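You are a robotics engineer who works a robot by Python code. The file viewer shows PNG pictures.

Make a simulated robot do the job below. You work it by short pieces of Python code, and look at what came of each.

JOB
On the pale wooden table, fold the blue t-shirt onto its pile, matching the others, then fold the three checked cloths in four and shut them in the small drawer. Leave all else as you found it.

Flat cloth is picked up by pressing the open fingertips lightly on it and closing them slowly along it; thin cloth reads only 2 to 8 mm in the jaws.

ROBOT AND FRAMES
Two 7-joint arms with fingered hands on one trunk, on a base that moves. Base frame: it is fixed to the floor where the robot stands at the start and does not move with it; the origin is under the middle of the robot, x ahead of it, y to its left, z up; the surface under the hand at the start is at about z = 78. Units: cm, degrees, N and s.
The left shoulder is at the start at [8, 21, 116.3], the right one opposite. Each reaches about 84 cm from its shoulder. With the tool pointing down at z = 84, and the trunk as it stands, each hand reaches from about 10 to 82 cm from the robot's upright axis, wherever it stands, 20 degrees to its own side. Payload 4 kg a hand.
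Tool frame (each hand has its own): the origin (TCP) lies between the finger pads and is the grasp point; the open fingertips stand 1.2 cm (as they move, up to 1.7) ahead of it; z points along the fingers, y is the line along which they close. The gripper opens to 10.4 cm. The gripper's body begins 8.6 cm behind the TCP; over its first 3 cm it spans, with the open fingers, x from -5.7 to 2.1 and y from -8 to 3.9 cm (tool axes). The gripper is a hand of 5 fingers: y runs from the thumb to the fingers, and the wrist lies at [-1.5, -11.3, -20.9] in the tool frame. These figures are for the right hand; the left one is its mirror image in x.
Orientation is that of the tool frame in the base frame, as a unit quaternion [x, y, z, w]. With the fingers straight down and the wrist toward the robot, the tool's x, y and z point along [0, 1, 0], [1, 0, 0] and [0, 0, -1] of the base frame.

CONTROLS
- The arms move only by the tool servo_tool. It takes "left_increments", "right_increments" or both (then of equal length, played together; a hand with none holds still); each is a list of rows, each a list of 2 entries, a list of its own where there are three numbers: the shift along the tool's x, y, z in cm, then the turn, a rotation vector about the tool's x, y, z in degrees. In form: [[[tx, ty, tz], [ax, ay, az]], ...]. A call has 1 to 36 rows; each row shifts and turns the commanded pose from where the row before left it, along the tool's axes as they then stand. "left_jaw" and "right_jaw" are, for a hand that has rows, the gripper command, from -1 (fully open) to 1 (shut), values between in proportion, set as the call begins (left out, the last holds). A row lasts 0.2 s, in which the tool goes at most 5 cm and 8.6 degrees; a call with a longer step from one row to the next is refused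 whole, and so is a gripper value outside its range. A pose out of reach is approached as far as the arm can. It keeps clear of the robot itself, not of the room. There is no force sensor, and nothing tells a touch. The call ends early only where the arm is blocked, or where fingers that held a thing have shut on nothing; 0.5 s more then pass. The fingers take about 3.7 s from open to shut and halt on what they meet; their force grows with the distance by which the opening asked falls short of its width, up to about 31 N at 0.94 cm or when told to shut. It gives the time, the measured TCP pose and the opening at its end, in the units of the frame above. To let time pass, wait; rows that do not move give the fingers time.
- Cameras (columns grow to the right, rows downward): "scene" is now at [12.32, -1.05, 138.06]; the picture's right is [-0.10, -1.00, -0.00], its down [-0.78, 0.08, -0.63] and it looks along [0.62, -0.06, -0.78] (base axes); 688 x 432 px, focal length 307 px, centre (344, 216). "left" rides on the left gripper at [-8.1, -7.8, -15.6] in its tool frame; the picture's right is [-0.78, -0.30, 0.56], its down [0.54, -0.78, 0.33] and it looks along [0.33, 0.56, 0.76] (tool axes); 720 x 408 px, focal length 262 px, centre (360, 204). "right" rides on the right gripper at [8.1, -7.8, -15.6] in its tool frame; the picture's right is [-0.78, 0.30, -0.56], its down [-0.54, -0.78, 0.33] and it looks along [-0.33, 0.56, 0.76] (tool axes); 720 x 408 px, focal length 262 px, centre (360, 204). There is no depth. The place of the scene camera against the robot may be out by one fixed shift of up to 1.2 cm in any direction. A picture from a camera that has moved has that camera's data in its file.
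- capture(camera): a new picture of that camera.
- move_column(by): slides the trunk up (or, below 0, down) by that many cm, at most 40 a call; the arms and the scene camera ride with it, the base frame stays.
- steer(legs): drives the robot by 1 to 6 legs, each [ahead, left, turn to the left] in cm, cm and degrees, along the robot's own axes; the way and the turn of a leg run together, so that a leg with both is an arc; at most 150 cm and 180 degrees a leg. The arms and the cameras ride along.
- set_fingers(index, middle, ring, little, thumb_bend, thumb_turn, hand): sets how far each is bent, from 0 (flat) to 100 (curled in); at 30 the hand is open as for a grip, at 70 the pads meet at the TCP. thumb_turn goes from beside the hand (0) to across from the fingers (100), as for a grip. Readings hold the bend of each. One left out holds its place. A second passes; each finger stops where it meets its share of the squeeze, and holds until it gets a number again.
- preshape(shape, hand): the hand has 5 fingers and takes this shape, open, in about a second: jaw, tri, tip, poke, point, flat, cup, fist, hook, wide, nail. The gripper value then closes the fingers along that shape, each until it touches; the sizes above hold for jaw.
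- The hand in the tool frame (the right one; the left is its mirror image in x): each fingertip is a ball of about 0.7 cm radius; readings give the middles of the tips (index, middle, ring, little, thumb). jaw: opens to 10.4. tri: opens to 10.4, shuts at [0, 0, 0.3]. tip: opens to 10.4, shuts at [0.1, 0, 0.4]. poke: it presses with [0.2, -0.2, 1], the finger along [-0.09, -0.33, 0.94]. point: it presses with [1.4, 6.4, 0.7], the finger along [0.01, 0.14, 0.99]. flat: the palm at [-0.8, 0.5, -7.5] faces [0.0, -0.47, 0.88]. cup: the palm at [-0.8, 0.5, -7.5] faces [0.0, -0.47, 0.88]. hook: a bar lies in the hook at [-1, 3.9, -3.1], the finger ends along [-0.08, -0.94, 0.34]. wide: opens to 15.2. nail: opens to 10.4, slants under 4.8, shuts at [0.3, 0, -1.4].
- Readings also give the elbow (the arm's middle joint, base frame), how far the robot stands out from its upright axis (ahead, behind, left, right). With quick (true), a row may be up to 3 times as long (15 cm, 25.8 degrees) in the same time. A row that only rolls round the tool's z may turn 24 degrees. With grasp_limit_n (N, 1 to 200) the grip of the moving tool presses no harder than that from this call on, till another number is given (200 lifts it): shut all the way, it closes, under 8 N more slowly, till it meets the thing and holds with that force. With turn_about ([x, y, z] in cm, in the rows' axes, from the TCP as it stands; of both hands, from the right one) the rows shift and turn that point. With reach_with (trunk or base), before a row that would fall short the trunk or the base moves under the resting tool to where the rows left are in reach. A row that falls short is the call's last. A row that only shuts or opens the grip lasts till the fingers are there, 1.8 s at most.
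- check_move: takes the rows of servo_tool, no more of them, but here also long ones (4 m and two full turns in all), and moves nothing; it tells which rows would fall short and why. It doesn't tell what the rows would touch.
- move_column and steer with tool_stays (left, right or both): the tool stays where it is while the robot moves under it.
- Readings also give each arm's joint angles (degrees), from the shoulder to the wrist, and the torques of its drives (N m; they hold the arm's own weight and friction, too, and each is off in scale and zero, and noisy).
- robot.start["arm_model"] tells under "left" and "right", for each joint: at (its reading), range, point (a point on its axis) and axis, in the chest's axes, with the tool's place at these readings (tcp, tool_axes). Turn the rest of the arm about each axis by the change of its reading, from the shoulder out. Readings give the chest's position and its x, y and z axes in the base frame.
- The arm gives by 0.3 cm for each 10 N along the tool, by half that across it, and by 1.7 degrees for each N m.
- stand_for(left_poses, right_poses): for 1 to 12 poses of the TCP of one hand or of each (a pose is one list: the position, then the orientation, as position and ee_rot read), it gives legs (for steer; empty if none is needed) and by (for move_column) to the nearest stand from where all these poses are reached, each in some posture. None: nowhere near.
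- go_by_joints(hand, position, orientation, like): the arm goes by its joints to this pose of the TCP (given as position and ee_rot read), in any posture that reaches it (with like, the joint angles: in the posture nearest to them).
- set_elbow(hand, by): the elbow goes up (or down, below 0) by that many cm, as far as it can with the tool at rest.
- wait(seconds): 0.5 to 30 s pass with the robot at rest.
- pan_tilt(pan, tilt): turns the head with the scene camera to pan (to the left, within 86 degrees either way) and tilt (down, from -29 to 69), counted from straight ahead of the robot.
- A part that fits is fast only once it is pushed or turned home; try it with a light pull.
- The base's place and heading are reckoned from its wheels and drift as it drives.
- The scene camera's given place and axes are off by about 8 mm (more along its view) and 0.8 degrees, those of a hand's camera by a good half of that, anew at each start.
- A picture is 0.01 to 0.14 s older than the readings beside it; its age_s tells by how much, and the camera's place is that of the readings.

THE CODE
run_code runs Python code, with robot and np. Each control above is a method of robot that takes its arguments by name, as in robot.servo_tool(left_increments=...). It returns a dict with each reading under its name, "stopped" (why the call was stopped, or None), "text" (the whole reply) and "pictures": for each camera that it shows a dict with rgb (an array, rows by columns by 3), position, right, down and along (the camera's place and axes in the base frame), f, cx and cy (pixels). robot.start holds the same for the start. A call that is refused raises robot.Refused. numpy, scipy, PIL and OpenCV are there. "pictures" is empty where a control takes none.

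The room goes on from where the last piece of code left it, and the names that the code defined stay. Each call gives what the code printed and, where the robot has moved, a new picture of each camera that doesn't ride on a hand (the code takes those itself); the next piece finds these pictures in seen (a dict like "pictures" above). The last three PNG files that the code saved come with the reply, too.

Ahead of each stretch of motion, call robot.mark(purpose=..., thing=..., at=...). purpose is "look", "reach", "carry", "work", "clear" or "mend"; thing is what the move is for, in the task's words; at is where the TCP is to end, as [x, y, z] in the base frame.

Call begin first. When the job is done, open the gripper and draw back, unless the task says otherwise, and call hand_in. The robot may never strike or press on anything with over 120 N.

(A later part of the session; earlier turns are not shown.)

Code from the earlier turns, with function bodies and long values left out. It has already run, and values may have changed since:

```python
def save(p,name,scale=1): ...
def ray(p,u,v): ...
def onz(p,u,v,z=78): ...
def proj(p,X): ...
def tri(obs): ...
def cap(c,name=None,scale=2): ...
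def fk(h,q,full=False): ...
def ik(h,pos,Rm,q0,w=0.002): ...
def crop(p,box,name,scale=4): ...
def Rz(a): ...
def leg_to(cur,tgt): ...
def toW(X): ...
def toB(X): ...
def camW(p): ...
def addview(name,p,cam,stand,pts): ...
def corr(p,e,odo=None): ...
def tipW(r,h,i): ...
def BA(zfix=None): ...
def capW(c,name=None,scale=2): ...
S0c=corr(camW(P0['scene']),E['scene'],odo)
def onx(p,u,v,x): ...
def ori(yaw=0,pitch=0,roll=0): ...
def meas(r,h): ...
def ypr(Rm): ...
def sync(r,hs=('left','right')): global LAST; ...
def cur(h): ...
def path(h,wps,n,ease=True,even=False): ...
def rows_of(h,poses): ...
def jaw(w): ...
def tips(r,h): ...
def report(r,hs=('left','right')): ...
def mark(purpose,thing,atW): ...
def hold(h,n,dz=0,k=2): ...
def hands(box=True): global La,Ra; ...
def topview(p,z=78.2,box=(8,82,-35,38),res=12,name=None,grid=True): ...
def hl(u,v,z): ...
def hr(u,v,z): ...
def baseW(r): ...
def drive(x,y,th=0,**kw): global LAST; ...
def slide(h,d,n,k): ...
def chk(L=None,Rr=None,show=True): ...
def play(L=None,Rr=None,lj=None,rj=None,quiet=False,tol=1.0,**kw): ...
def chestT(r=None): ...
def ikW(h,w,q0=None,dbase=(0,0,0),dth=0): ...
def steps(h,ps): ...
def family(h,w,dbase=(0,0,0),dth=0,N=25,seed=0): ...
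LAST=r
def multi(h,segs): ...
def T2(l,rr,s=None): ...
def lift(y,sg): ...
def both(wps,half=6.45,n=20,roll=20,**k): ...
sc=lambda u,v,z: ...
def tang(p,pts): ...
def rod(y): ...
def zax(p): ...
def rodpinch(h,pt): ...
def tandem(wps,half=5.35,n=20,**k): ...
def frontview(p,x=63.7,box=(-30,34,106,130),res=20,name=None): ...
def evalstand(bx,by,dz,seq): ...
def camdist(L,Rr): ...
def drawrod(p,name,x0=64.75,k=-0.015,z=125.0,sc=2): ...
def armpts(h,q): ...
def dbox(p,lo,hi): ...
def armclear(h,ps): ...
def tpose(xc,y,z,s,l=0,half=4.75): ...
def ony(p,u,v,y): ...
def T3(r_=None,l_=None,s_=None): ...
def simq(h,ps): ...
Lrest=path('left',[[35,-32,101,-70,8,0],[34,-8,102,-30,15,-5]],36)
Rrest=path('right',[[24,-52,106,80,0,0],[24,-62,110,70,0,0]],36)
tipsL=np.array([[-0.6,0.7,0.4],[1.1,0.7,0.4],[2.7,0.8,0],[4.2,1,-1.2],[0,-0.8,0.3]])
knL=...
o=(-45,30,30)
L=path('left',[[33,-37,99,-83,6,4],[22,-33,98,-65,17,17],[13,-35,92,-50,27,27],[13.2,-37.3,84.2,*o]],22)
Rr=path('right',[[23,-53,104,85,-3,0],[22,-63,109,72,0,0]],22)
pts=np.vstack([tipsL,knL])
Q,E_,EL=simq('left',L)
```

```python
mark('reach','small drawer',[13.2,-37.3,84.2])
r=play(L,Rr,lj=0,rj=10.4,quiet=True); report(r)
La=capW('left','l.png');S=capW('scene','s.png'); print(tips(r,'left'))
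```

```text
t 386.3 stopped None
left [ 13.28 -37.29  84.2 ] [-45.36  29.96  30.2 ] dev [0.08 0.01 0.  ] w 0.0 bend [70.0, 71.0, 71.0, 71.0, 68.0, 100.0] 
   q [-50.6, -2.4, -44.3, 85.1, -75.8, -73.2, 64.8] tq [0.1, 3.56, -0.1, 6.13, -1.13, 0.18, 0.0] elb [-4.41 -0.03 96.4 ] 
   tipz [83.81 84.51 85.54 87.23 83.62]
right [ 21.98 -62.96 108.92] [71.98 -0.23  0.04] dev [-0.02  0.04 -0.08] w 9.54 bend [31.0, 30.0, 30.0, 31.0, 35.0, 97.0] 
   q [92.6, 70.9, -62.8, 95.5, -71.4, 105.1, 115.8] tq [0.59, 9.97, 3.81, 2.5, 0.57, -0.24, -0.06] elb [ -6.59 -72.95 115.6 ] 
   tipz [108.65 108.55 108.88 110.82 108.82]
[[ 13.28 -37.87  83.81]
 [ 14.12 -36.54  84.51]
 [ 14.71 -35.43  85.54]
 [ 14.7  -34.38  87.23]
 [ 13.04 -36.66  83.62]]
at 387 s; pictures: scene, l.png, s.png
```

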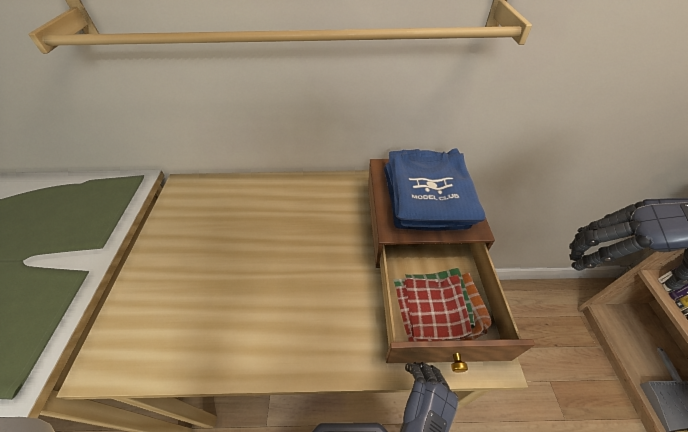

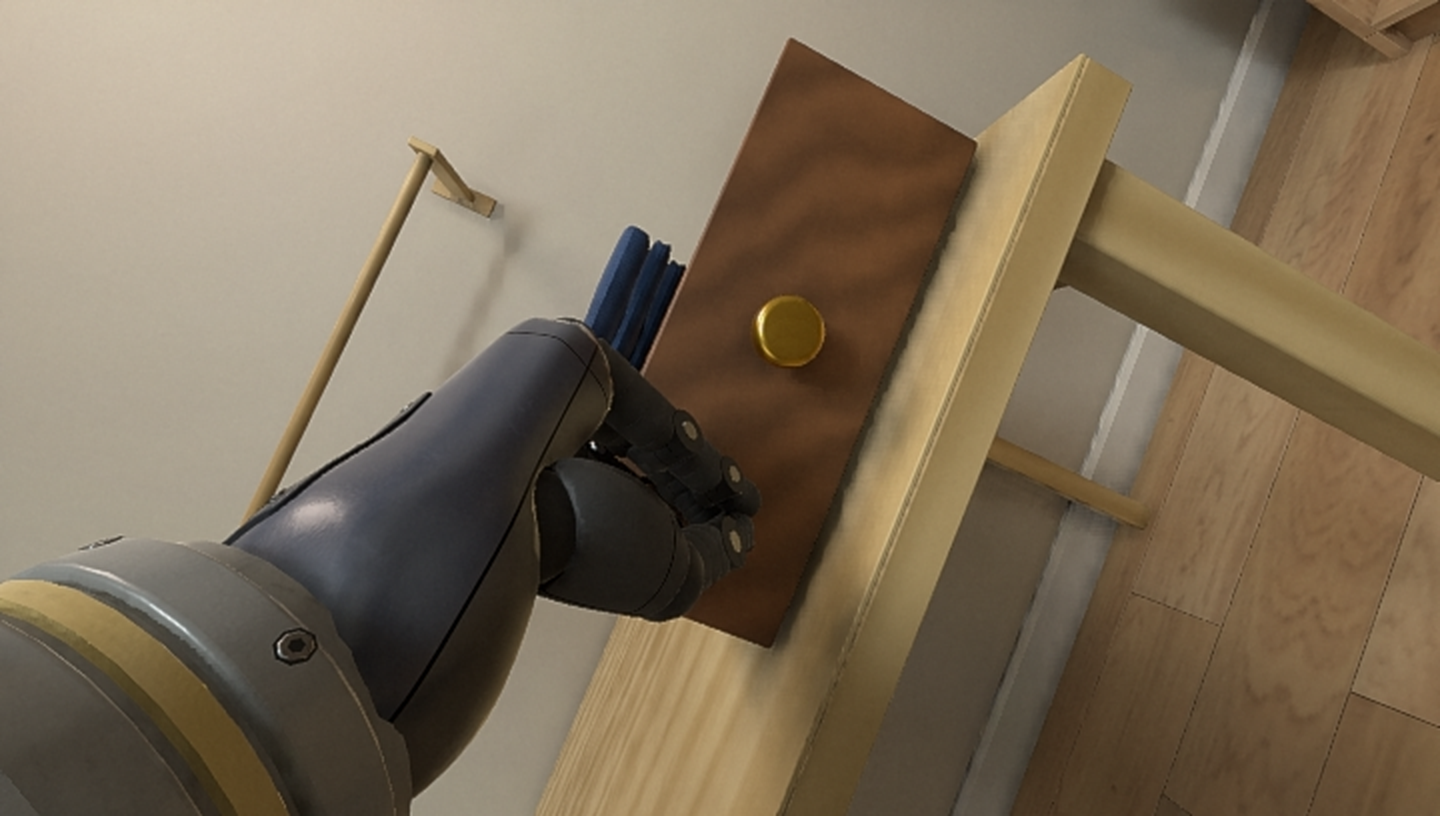

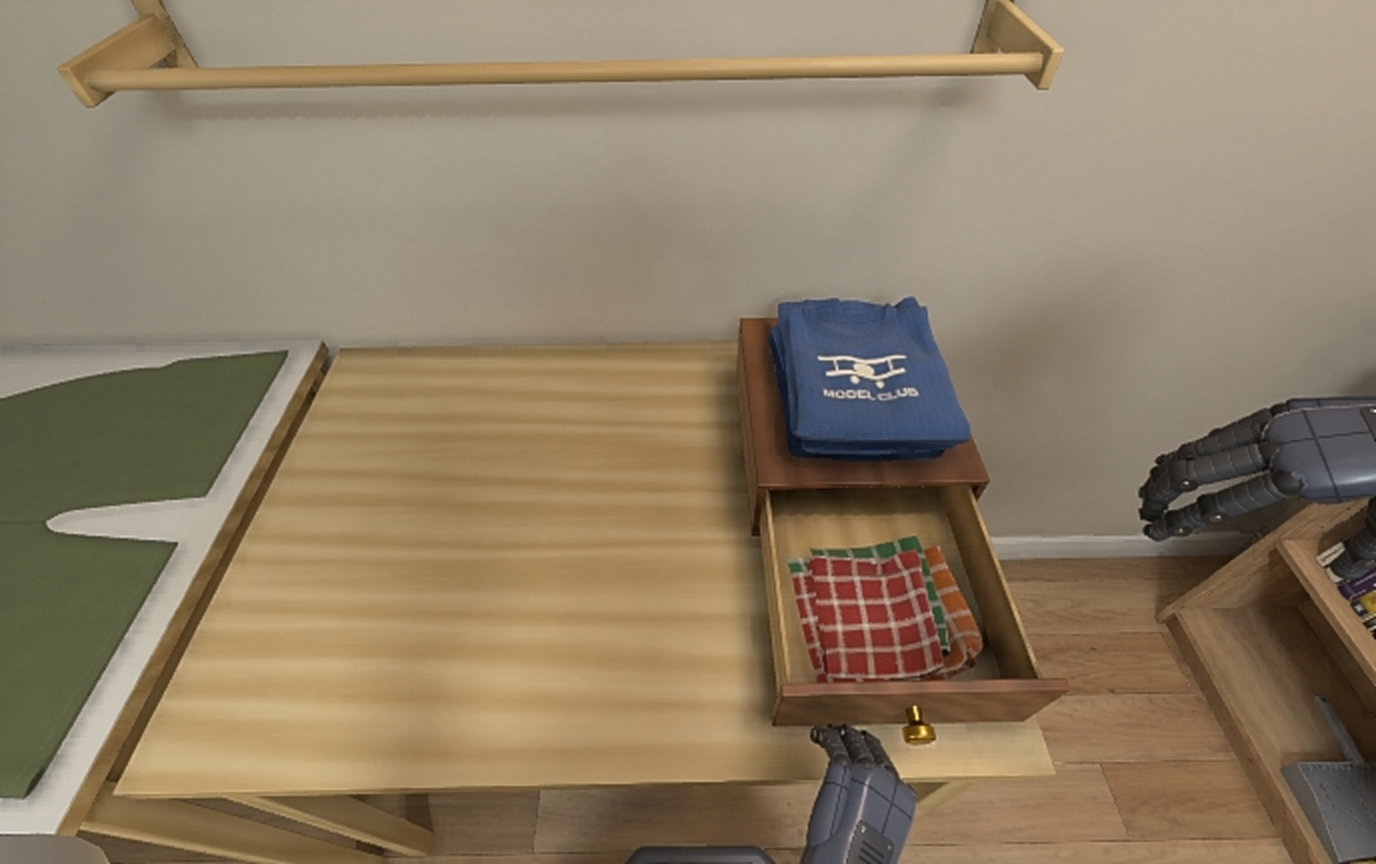

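```python
for n,l,s_ in [('TR',(791,38),(1069,689)),('BR',(976,144),(1026,720)),('BL',(768,648),(773,725)),('knob',(790,331),(920,738))]:
    print(n,tri([(La,l[0]/2,l[1]/2),(S,s_[0]/2,s_[1]/2)]))
print('box top front L',onz(S,757/2,484/2,89.3),'R',onz(S,989/2,481/2,89.3),'bottom front L',onz(S,752/2,534/2,78.1))
mark('work','small drawer',[37.7,-37.3,84.2])
L=path('left',[[36.2,-37.2,84.2,*o]],20); print(steps('left',L))
r=play(L,None,quiet=True); report(r,['left'])
La=capW('left','l.png');S=capW('scene'); crop(S,(360,205,520,300),'c1.png',8)
```

```text
TR (array([ 18.53, -58.21,  88.86]), [array([ 0.09, -0.49]), array([-0.23, -0.11])])
BR (array([ 18.66, -58.45,  78.37]), [array([ 0.76, -2.12]), array([-1.02, -0.42])])
BL (array([ 17.89, -31.8 ,  78.6 ]), [array([ 0.16, -2.54]), array([-0.91,  0.5 ])])
knob (array([ 15.49, -45.05,  84.05]), [array([ 0.36, -2.07]), array([-0.97, -0.1 ])])
box top front L [ 41.2  -31.09  89.3 ] R [ 41.52 -57.85  89.3 ] bottom front L [ 41.14 -31.27  78.1 ]
(np.float64(1.6), np.float64(0.0))
t 391.3 stopped None
left [ 36.28 -37.2   84.28] [-45.36  29.96  30.2 ] dev [ 0.08 -0.    0.08] w 0.0 bend [70.0, 71.0, 71.0, 71.0, 68.0, 100.0] 
   q [-32.6, 11.2, -26.3, 73.3, -65.5, -37.8, 51.4] tq [0.08, 8.94, 0.92, 6.64, -0.88, 0.35, -0.09] elb [ 0.12 -4.44 96.5 ] 
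   tipz [83.78 84.59 85.64 87.31 83.71]
at 392 s; pictures: scene, l.png, c1.png
```

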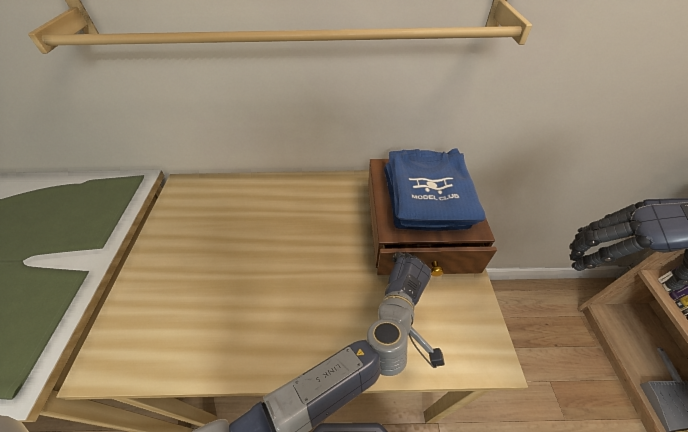

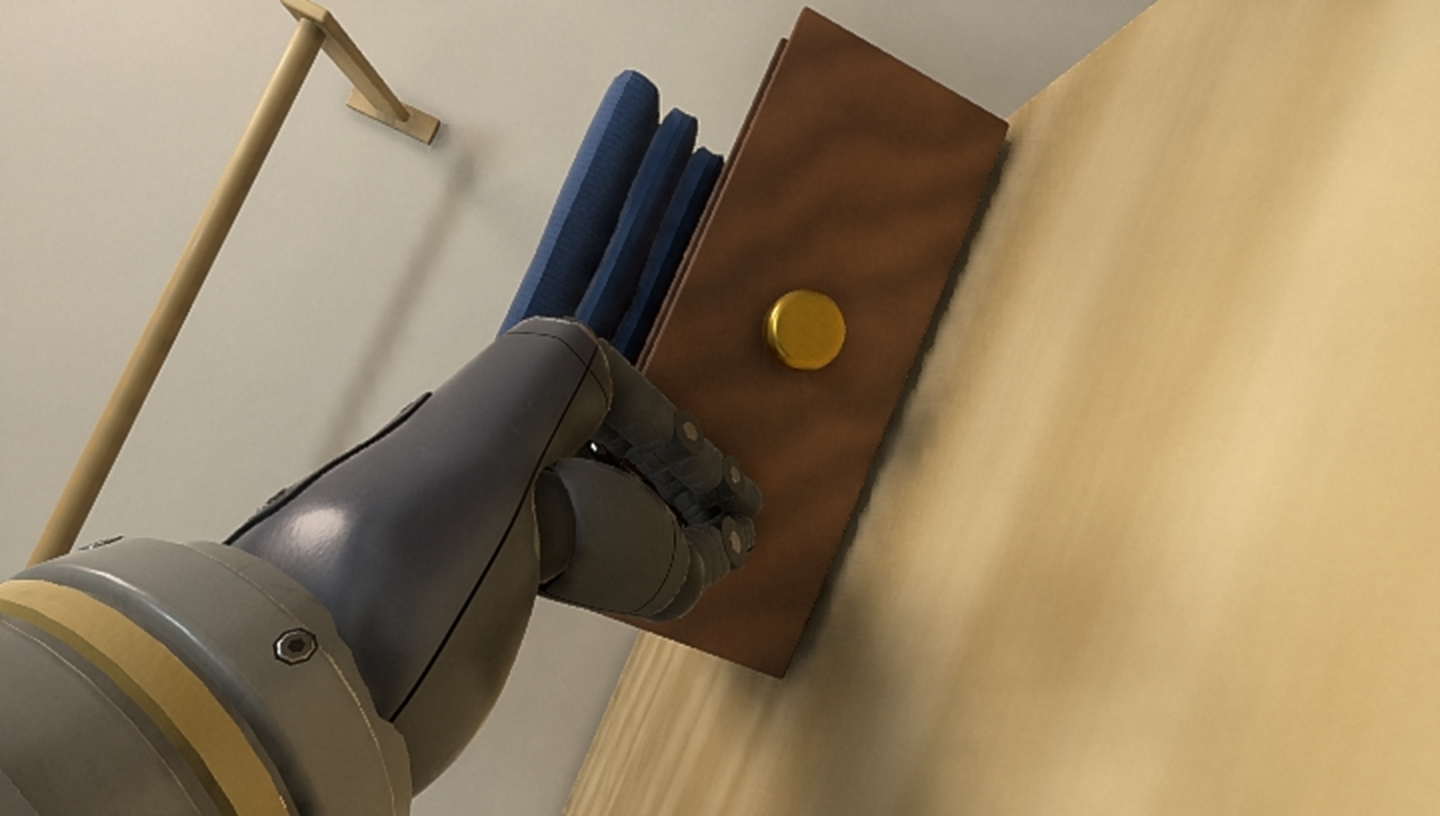

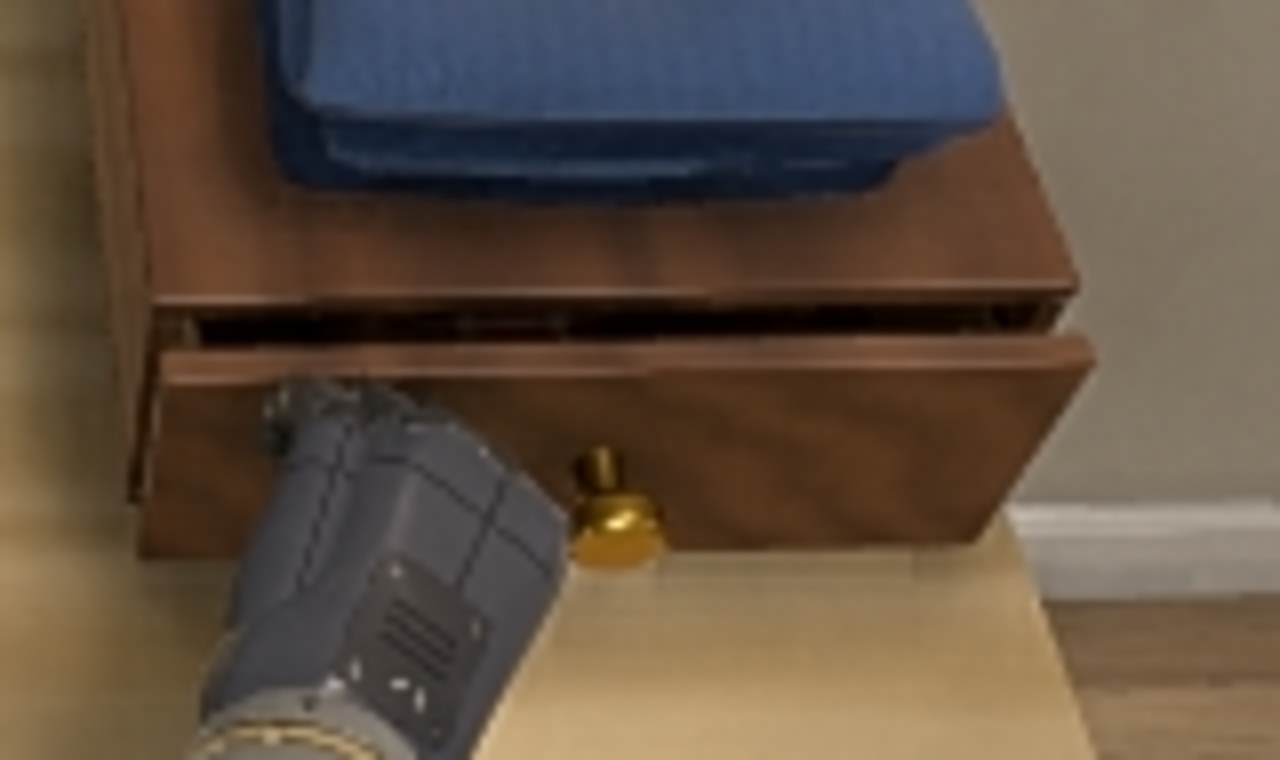

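```python
r=play(path('left',[[38.0,-37.2,84.2,*o]],6),None,quiet=True); report(r,['left']); print(tips(r,'left'))
La=capW('left','l.png');S=capW('scene'); crop(S,(360,205,520,300),'c1.png',8)
```

```text
t 395.5 stopped None
left [ 37.77 -37.3   84.38] [-45.52  30.19  30.54] dev [-0.23 -0.1   0.18] w 0.0 bend [70.0, 71.0, 72.0, 71.0, 68.0, 100.0] 
   q [-31.8, 13.2, -25.8, 71.0, -65.1, -36.1, 51.3] tq [2.42, 10.42, 2.76, 6.2, -1.18, -0.27, 0.0] elb [ 1.02 -4.93 96.7 ] 
   tipz [83.94 84.7  85.6  87.48 83.8 ]
[[ 37.83 -37.78  83.94]
 [ 38.61 -36.54  84.7 ]
 [ 38.71 -35.22  85.6 ]
 [ 39.   -34.38  87.48]
 [ 37.46 -36.64  83.8 ]]
at 396 s; pictures: scene, l.png, c1.png
```

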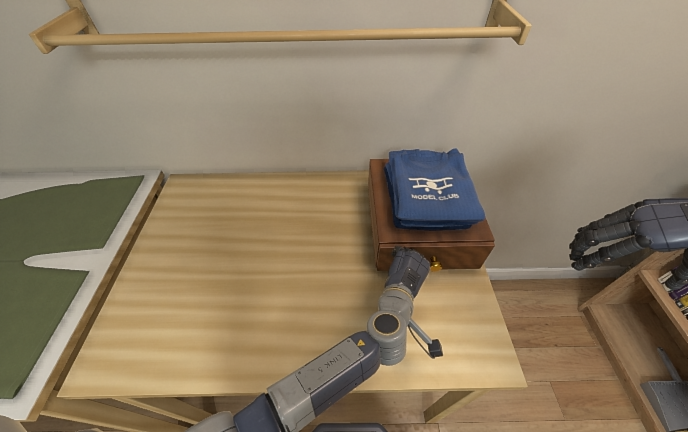

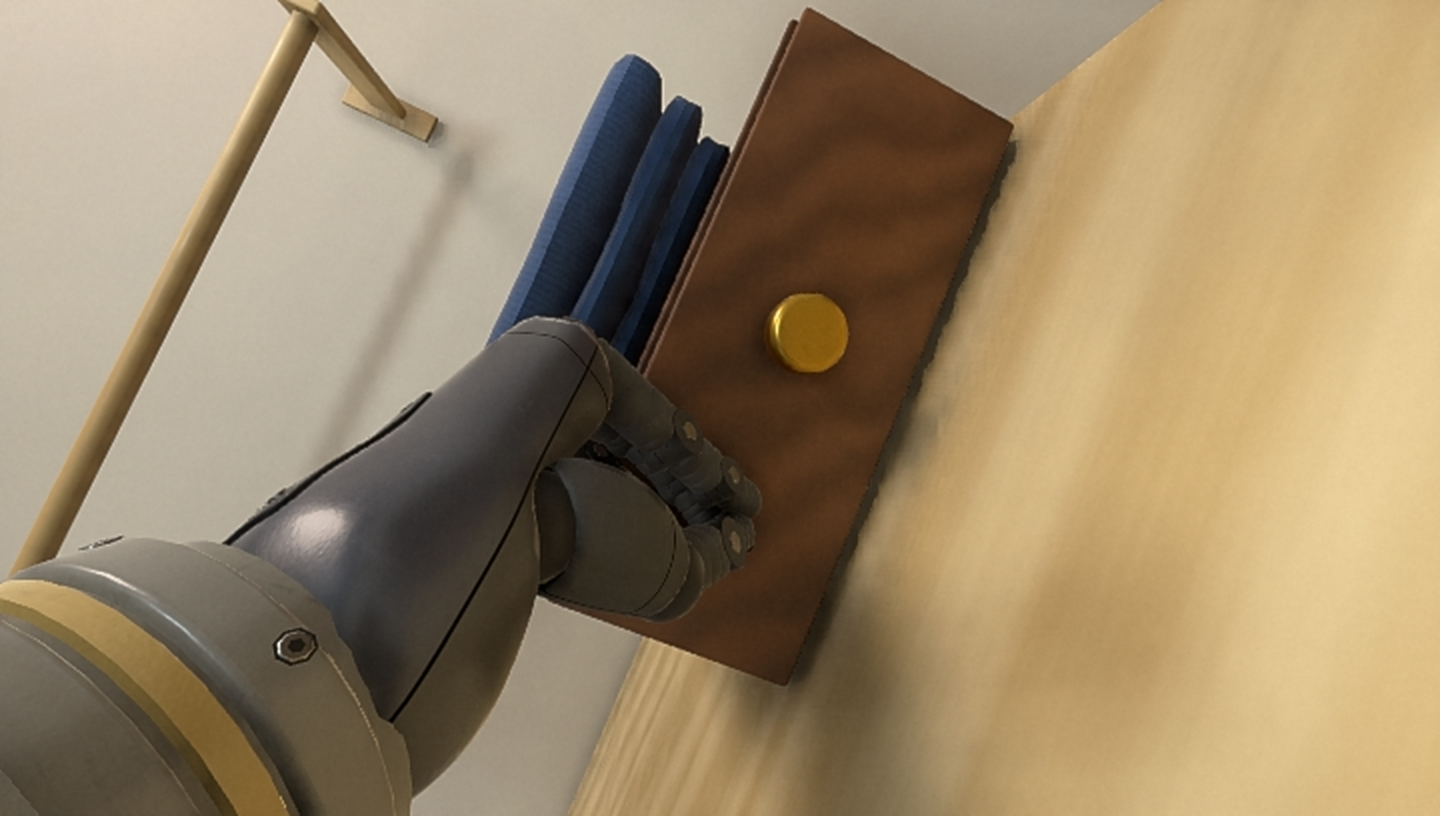

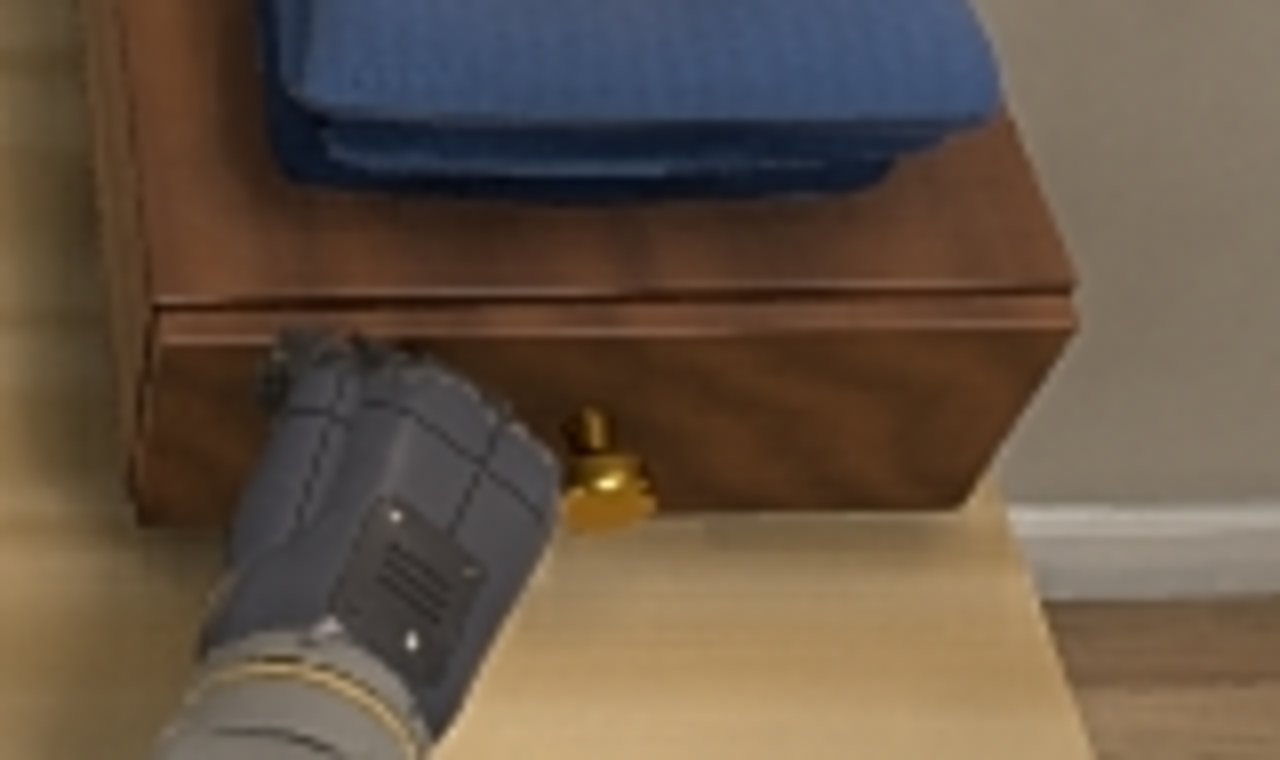

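```python
mark('clear','small drawer',[28,-8,100])
L=path('left',[[32,-34.5,85.5,-44,30,28],[27,-23,92,-32,25,16],[28,-8,100,-15,20,0]],19); print(steps('left',L))
r=play(L,None,lj=10.4,quiet=True); report(r)
S=capW('scene','s.png'); crop(S,(350,135,520,295),'c1.png',7)
crop(S0c,(0,0,688,432),'c2.png',2)
```

```text
(np.float64(2.8), np.float64(3.1))
t 400.7 stopped None
left [ 28.17  -8.02 100.04] [-14.98  20.26  -0.02] dev [ 0.17 -0.02  0.04] w 9.64 bend [30.0, 30.0, 30.0, 30.0, 36.0, 97.0] 
   q [-16.8, -14.4, 18.5, 136.9, 17.7, -67.1, -12.1] tq [-0.3, 1.0, -0.19, 5.68, 0.1, 1.3, 0.02] elb [-12.84  -0.96  97.7 ] 
   tipz [101.77 101.74 102.02 103.97  97.88]
right [ 21.99 -62.93 108.92] [71.98 -0.23  0.04] dev [-0.01  0.07 -0.08] w 9.54 bend [31.0, 30.0, 30.0, 31.0, 35.0, 97.0] 
   q [92.6, 70.9, -62.8, 95.4, -71.4, 105.1, 115.7] tq [0.72, 9.77, 3.87, 1.98, 0.6, -0.25, -0.07] elb [ -6.59 -72.95 115.6 ] 
   tipz [108.65 108.55 108.88 110.82 108.82]
at 401 s; pictures: scene, s.png, c1.png, c2.png
```

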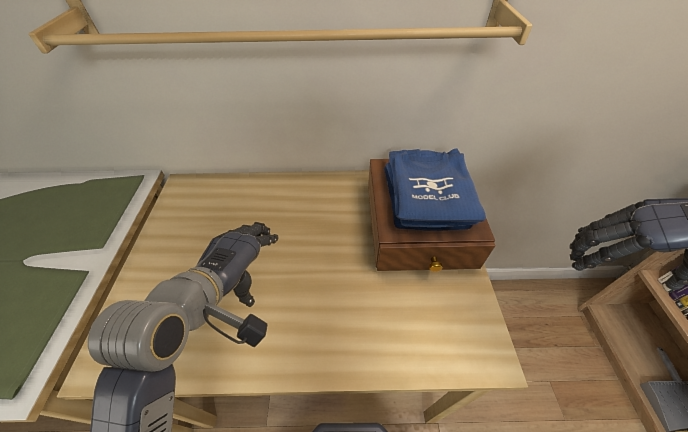

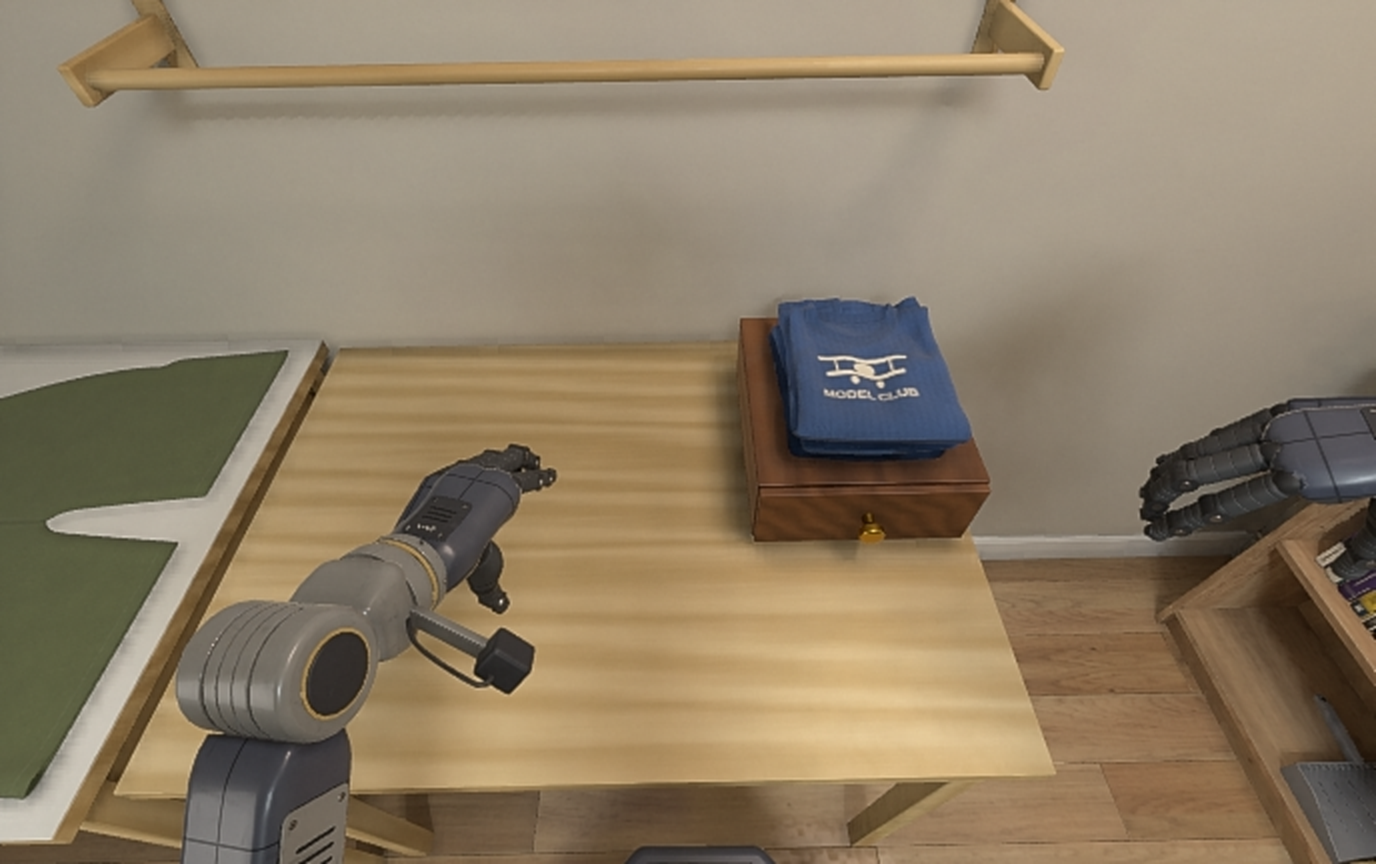

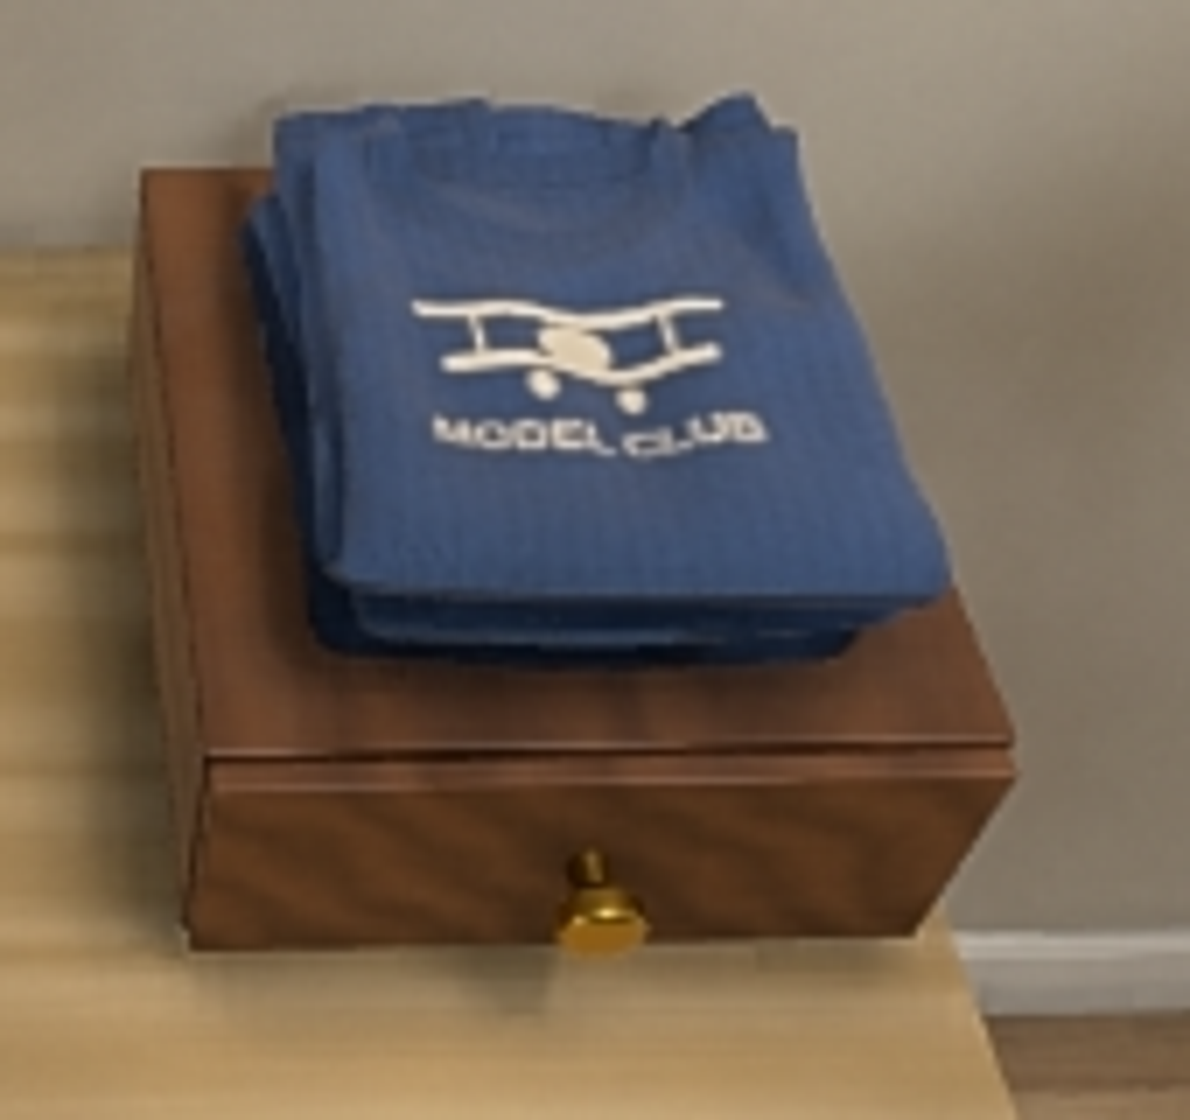

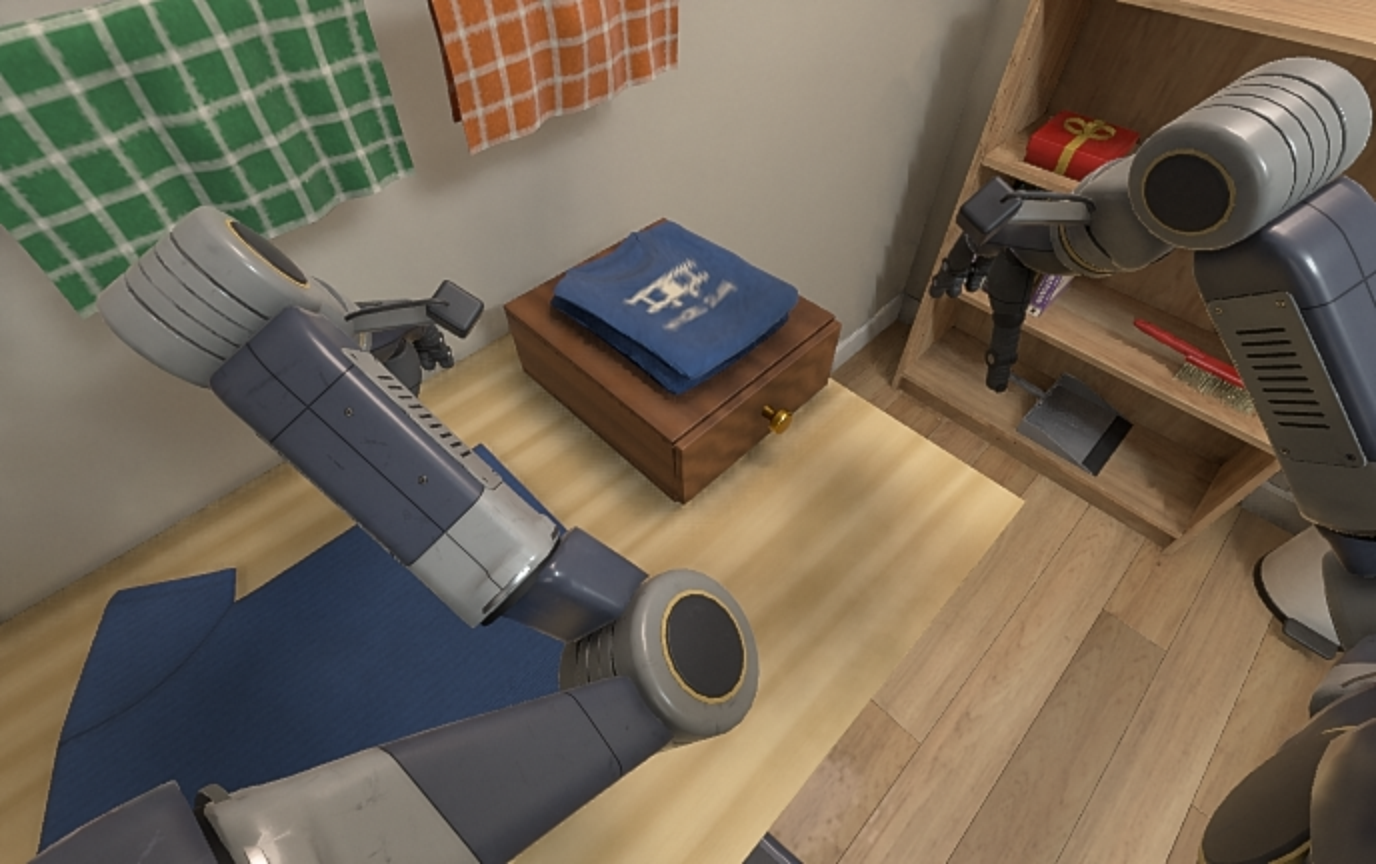

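Request:
hand_in()

```text
Handed in.
```

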